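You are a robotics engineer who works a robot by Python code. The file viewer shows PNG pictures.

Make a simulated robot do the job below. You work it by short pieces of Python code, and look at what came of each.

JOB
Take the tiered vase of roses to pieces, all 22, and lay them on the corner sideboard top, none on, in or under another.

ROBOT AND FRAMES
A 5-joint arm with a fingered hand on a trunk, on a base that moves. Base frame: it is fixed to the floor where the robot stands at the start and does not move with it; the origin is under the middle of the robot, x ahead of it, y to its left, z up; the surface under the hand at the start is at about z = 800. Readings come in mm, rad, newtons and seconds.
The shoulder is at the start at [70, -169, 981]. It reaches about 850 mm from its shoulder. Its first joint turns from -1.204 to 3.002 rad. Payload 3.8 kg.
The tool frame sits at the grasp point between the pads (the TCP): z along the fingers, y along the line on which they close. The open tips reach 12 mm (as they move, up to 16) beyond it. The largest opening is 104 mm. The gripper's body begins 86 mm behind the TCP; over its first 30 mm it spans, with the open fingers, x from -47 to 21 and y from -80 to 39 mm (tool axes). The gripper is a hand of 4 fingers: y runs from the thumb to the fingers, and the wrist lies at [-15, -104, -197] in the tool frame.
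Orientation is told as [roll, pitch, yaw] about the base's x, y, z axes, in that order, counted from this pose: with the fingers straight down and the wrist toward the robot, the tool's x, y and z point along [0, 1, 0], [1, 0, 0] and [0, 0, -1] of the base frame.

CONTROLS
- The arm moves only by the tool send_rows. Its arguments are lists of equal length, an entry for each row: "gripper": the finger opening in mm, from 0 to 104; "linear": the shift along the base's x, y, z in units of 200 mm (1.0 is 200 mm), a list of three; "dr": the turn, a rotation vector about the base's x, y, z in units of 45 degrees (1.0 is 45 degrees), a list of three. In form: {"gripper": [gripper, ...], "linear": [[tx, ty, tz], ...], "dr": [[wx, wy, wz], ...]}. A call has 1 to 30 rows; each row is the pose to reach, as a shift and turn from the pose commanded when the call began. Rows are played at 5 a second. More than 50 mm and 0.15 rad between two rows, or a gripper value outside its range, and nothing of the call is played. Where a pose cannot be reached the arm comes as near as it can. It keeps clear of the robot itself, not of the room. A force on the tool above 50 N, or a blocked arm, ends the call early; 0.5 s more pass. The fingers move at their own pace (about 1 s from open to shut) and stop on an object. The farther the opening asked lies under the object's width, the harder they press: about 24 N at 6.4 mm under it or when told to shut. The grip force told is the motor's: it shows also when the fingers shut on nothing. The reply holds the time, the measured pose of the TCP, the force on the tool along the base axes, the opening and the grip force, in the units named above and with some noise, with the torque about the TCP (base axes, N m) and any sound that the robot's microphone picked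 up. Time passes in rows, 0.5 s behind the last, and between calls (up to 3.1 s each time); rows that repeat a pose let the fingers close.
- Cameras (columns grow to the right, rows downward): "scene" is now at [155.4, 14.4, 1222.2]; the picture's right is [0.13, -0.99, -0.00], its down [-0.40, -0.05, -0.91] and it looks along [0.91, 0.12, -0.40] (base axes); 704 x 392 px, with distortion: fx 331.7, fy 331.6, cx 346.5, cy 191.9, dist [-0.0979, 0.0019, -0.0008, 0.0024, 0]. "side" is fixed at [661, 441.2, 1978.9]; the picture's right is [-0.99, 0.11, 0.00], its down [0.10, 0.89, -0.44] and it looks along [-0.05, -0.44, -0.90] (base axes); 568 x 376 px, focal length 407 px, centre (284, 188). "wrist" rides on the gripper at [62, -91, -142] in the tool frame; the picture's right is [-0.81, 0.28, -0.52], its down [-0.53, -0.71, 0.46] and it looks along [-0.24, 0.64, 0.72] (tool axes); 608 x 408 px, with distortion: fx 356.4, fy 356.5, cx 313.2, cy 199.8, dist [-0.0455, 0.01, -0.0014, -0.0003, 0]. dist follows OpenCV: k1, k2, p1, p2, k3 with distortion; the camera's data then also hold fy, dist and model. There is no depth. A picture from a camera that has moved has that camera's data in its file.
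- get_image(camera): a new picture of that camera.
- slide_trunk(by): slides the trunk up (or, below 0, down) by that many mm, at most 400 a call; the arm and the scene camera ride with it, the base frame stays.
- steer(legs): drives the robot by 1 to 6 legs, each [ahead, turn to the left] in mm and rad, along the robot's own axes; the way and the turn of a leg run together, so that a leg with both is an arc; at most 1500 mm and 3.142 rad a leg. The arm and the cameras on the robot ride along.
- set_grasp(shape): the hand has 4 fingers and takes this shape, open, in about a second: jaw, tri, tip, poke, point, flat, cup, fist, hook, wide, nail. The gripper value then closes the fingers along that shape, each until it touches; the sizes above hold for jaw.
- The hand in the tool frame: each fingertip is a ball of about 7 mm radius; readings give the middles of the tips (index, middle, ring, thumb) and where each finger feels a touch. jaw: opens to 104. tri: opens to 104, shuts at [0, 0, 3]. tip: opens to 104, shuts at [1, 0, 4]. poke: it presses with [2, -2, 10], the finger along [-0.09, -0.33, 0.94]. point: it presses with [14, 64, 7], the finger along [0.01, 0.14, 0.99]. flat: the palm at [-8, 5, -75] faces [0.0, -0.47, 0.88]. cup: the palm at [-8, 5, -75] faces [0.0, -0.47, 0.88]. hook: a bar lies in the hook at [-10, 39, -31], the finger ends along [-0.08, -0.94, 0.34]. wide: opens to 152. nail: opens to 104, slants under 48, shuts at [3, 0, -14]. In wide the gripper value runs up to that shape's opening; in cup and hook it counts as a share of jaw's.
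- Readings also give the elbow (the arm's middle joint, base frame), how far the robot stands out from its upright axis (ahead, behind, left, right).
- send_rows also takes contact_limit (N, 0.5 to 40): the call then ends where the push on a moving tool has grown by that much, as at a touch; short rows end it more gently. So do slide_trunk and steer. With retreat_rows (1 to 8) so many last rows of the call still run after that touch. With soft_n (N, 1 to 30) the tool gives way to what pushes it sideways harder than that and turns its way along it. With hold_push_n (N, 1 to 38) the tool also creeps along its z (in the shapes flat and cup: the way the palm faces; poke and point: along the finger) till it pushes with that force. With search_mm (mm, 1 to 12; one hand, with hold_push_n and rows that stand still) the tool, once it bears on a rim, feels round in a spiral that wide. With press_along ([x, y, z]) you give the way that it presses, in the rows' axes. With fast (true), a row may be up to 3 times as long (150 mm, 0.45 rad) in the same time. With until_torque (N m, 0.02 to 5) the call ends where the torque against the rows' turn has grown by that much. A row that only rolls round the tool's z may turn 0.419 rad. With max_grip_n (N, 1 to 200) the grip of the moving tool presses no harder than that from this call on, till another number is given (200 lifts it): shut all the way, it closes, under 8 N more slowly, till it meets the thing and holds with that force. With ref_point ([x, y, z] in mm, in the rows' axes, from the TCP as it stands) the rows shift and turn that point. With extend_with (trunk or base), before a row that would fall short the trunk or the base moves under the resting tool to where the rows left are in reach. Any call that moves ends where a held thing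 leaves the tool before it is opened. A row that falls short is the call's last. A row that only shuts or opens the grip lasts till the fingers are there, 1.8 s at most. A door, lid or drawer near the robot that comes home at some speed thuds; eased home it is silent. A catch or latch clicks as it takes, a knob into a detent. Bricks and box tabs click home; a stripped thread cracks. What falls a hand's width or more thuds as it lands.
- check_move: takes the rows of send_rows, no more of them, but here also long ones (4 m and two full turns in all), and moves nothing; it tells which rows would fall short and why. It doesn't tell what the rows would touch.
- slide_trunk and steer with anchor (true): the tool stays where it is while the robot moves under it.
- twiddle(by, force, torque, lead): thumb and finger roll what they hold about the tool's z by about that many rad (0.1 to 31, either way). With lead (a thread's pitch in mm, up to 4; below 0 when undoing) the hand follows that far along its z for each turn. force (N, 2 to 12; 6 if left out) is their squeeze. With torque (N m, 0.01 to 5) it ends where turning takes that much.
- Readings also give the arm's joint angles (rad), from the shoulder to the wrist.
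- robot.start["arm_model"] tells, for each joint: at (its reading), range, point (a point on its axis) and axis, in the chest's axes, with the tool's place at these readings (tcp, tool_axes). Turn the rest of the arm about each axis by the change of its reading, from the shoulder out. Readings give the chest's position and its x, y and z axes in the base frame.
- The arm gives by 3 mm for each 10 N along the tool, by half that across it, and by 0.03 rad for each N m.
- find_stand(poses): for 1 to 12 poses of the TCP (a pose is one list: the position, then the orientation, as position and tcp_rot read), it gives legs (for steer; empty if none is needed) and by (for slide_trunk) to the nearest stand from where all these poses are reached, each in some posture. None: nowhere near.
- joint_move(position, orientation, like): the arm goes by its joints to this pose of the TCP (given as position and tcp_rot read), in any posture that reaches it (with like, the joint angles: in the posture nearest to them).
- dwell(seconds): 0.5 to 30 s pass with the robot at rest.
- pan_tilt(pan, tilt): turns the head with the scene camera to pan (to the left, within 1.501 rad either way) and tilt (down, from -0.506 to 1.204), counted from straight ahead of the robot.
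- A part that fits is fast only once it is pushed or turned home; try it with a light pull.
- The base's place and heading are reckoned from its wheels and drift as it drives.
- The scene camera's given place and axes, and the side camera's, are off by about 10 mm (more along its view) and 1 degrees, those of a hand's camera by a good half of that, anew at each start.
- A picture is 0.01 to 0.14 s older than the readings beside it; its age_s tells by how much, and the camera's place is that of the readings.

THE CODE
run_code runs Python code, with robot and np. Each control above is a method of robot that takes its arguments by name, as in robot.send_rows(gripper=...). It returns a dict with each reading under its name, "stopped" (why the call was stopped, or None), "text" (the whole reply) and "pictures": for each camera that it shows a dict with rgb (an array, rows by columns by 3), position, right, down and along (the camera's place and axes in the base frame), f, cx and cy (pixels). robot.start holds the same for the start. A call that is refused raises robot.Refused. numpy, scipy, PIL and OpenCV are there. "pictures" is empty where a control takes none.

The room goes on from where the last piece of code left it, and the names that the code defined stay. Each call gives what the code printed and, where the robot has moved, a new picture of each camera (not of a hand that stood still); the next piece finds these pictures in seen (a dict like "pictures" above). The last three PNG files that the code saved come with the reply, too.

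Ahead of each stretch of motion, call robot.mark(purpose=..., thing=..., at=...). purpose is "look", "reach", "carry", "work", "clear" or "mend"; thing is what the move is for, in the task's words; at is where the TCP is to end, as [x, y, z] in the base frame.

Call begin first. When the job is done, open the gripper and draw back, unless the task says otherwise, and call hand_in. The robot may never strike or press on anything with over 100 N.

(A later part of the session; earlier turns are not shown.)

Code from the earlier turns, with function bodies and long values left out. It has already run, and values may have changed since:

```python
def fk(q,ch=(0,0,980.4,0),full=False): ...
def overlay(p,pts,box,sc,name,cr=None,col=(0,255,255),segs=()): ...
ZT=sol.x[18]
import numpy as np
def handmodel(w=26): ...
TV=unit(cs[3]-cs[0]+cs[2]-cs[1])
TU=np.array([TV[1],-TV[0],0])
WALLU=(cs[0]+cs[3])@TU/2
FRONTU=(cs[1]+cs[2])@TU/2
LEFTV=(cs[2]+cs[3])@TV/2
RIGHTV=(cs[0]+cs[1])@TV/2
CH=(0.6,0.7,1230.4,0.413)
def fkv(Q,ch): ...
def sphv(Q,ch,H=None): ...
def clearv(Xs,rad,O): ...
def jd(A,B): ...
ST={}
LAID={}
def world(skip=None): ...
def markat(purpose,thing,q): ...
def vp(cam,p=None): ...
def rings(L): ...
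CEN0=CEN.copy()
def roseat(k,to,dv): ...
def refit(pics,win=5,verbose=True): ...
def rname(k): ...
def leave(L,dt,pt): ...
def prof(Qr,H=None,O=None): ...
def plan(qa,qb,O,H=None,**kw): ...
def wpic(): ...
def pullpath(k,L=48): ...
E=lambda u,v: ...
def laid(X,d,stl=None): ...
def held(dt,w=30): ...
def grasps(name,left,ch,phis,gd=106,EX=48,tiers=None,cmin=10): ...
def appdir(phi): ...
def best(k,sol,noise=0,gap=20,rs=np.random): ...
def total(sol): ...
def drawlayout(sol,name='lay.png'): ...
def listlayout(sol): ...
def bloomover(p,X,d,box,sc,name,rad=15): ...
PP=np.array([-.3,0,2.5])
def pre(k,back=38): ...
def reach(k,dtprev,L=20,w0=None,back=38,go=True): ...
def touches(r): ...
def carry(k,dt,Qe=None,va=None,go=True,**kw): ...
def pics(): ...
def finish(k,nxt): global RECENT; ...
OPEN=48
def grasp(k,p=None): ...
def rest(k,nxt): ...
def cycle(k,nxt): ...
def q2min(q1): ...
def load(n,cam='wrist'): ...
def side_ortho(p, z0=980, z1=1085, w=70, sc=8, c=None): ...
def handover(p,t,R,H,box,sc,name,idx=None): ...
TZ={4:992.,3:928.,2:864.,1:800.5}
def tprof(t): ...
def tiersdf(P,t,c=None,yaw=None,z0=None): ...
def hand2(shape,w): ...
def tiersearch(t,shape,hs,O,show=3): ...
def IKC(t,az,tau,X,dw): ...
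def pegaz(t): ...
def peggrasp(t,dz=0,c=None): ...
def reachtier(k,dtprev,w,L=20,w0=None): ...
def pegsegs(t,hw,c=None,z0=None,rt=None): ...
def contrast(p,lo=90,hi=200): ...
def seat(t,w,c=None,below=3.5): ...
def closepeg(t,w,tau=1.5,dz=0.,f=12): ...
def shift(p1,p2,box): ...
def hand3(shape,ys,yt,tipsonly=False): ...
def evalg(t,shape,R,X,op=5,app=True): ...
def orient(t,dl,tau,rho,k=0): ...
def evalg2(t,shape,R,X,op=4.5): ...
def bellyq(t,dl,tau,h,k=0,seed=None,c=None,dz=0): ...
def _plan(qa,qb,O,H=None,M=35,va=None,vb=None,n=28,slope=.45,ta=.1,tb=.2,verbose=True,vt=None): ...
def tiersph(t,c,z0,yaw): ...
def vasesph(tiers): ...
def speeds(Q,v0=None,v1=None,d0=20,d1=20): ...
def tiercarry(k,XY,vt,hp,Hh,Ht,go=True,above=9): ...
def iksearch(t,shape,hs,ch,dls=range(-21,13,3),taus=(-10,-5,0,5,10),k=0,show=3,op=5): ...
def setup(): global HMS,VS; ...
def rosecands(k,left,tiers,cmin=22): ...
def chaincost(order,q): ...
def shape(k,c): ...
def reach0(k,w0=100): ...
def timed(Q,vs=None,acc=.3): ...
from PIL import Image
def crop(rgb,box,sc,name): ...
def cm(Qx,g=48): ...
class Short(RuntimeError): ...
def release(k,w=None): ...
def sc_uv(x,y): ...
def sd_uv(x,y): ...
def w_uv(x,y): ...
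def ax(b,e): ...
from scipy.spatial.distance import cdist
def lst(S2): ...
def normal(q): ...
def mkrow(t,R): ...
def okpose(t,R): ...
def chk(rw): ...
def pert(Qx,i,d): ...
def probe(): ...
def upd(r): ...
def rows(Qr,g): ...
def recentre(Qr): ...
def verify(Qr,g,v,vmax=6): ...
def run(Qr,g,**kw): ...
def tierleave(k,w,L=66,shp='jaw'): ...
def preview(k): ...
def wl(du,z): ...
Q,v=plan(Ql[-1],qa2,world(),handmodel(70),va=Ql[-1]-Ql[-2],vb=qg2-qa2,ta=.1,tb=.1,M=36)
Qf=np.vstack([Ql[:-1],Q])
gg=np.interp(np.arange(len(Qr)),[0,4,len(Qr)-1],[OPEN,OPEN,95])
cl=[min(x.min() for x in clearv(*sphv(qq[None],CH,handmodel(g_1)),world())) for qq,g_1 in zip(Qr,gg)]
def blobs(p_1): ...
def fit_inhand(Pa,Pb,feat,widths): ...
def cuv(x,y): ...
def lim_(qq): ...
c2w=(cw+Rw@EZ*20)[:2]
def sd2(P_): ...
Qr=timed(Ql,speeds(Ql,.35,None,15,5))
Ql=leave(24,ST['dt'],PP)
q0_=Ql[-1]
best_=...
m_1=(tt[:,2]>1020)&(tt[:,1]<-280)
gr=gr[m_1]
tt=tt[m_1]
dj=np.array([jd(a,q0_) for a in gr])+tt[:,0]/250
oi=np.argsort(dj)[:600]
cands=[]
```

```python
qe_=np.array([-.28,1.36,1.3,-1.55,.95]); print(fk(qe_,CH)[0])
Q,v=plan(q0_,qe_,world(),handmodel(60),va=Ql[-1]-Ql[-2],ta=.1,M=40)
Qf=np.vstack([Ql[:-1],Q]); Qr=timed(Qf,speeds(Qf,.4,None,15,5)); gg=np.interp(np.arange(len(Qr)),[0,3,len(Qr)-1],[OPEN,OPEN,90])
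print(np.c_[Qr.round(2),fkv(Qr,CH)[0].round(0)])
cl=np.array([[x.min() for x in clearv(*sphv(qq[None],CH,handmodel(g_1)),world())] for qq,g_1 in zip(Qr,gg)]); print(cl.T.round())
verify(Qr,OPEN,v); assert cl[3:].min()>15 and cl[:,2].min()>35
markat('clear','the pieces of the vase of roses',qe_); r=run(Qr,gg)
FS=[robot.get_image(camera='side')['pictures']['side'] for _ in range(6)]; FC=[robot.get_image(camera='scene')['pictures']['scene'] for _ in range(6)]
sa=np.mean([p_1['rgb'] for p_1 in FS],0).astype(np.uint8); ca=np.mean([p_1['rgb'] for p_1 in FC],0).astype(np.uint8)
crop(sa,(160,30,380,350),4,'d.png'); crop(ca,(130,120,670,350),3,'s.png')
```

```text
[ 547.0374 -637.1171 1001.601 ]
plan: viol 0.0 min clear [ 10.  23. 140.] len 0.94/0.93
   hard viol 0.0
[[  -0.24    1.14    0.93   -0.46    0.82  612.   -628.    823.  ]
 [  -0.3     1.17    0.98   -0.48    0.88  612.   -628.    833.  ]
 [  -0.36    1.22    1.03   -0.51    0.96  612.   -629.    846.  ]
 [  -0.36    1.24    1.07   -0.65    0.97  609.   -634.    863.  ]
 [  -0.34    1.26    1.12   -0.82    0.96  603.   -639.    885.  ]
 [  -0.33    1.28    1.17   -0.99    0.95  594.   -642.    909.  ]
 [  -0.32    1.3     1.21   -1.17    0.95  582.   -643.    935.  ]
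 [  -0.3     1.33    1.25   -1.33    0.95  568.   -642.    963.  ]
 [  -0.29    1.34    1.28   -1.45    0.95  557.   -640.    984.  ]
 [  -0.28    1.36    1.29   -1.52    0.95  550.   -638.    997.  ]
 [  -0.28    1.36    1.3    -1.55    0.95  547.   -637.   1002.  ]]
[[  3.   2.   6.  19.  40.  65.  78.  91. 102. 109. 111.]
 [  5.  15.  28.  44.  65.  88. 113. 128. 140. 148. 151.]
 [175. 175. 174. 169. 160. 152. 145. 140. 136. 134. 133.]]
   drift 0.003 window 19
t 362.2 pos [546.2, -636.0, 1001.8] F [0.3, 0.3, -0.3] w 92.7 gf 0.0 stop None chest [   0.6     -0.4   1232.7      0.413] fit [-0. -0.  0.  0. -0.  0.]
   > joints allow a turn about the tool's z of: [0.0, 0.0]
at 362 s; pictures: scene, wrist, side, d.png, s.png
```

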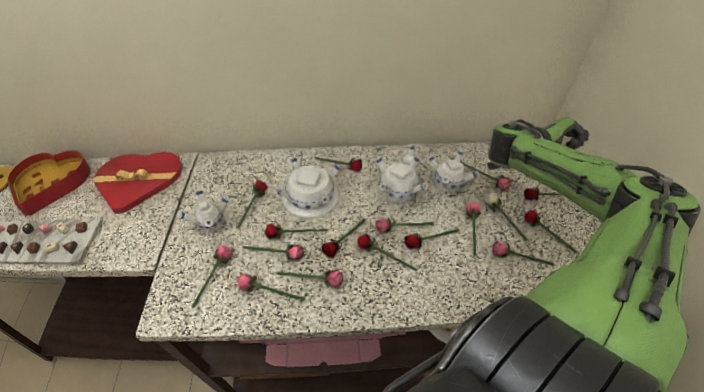

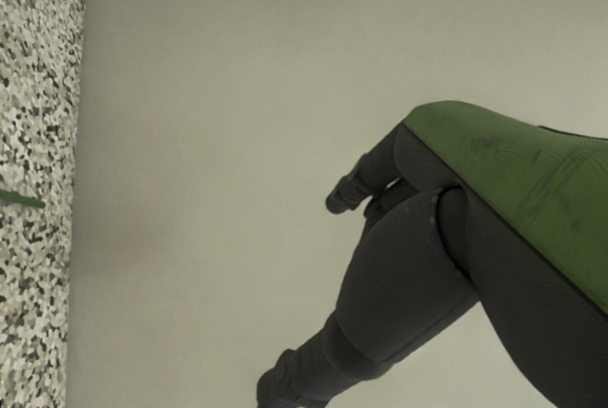

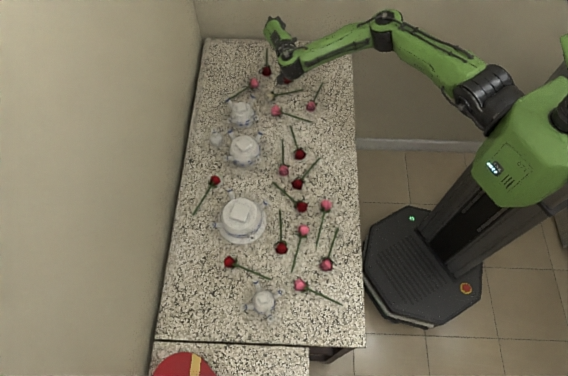

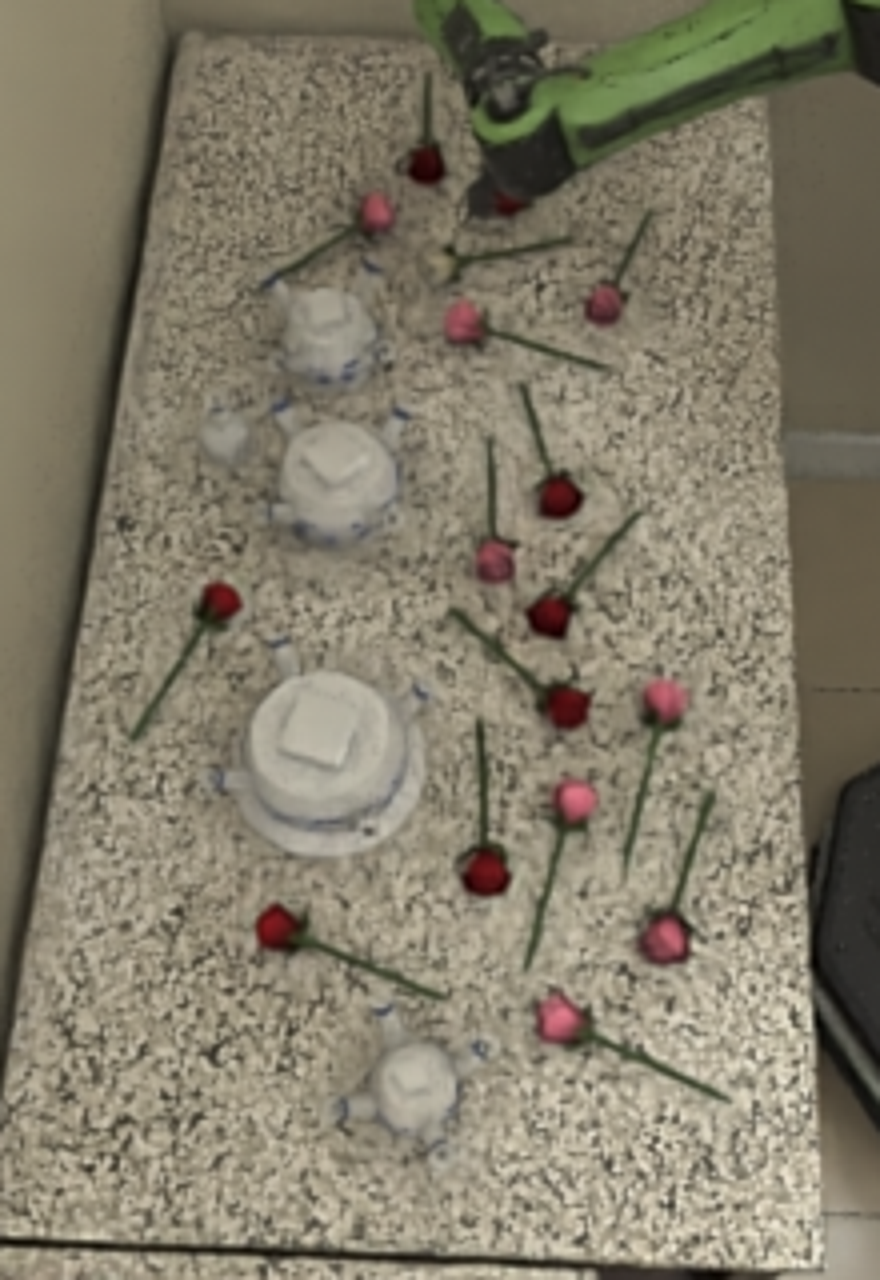

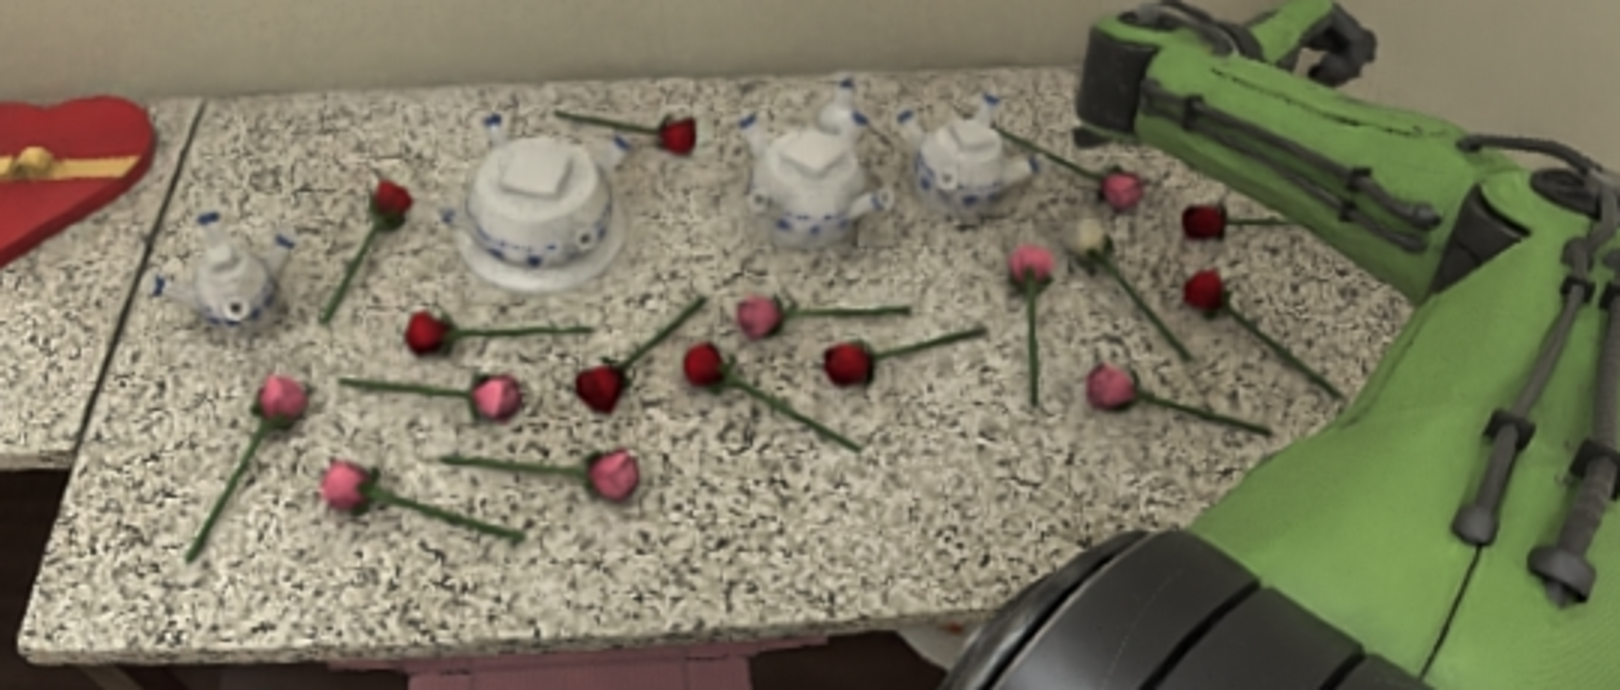

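```python
ALL=dict(LAID); ALL['T1']=np.vstack([np.r_[CEN0,ZT+8,77][None],tiersph(1,CEN0,TZ[1] if 1 in TZ else ZT,pegaz(1))])
ks=list(ALL); print(len(ks)); G_=[]
for i,a in enumerate(ks):
    for b in ks[:i]:
        G_.append((round((cdist(ALL[a][:,:2],ALL[b][:,:2])-ALL[a][:,3:]-ALL[b][:,3]).min()),a,b))
print(sorted(G_)[:8])
print('edge margin',min(min((v[:,:2]@TU[:2]-v[:,3]).min()-FRONTU,WALLU-(v[:,:2]@TU[:2]+v[:,3]).max(),(v[:,:2]@TV[:2]-v[:,3]).min()-RIGHTV,LEFTV-(v[:,:2]@TV[:2]+v[:,3]).max()) for v in ALL.values()).round())
sg=[(v[0,:3],v[-1,:3]) for k,v in LAID.items() if k[0] not in 'TF']+pegsegs(2,18,c=c2w,z0=ZT)[12:20]
sg=[(v[0,:3],v[-1,:3]) for k,v in LAID.items() if k[0] not in 'TF']
p_1=dict(vp('scene',FC[0])); p_1['rgb']=ca; overlay(p_1,[],(130,120,670,350),3,'s.png',segs=sg)
p_1=dict(vp('side',FS[0])); p_1['rgb']=sa; overlay(p_1,[],(160,30,380,350),4,'d.png',segs=sg)
ims=[Image.fromarray(robot.start['pictures']['side']['rgb']),Image.fromarray(sa)]; Image.fromarray(np.hstack([np.array(i) for i in ims])).save('w.png')
```

```text
22
[(17, '4E', '4S'), (20, '1NE', 'T4'), (23, 'T2', 'F'), (24, 'T2', 'T3'), (25, '2W', '3SW'), (26, '2W', '3SE'), (26, 'T3', '3NE'), (27, '1NW', '2N')]
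edge margin 42.0
at 362 s; pictures: s.png, d.png, w.png
```

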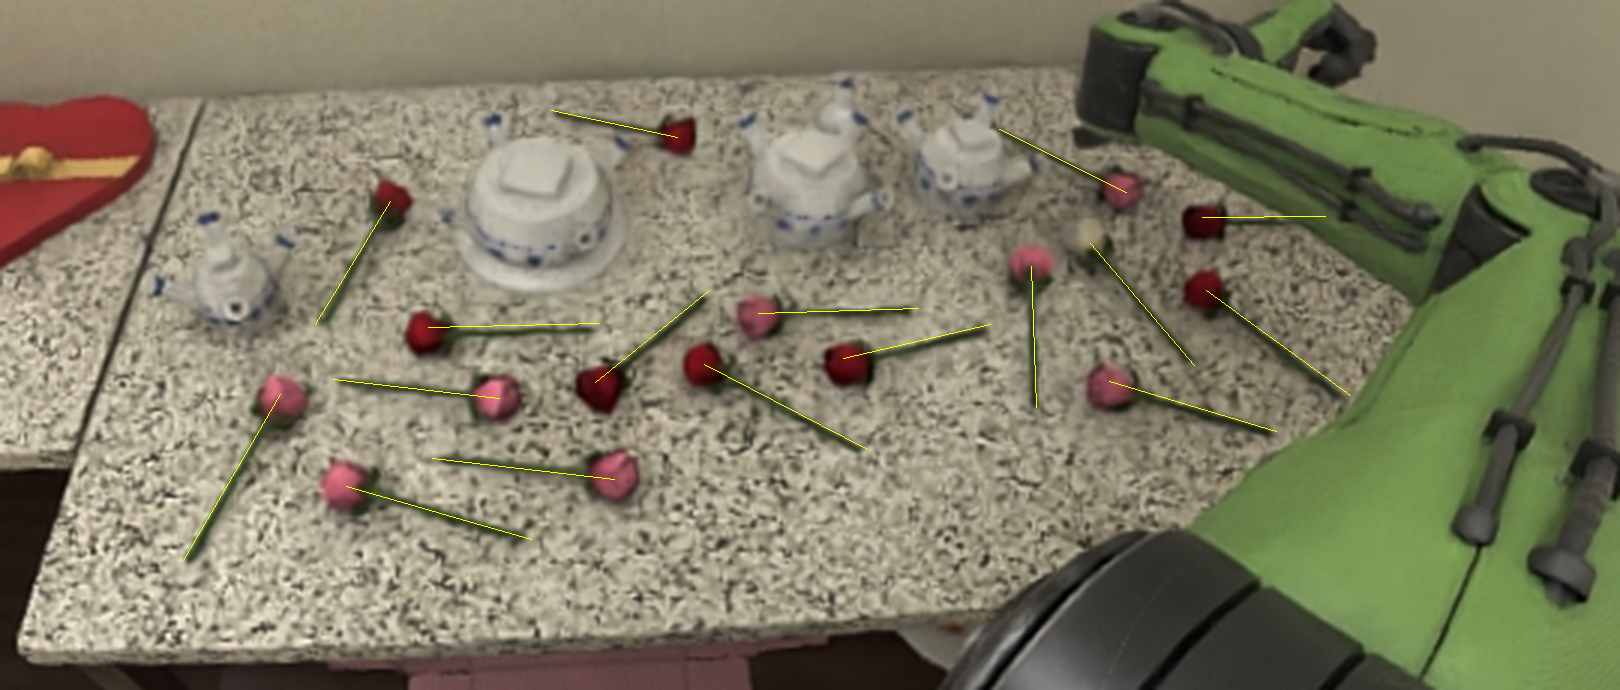

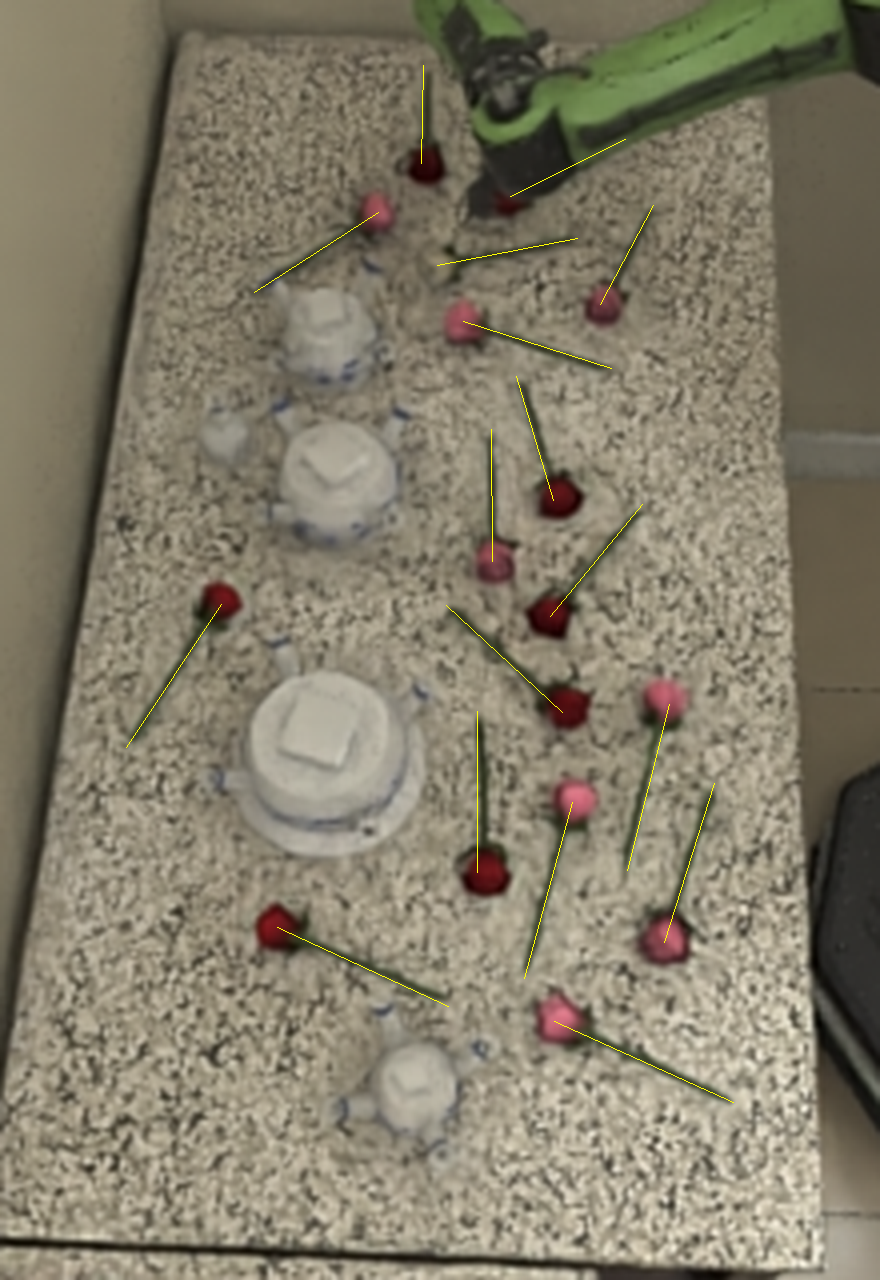

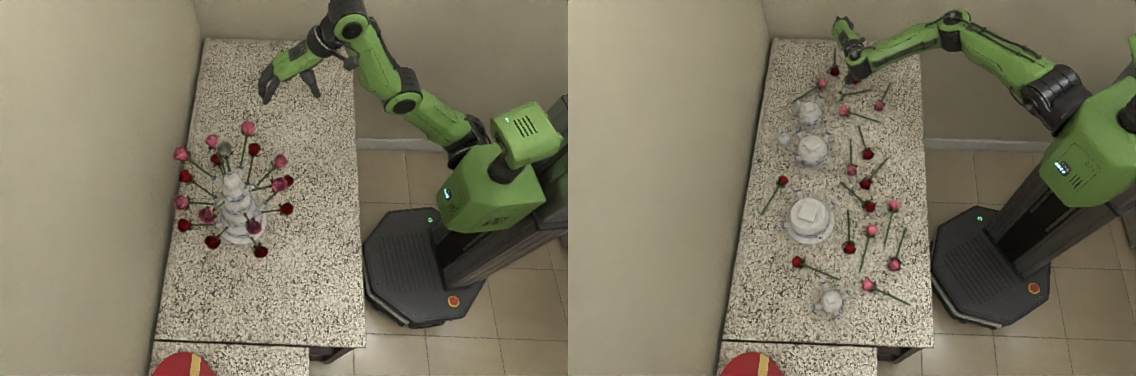

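Request:
hand_in()

```text
Handed in.
```

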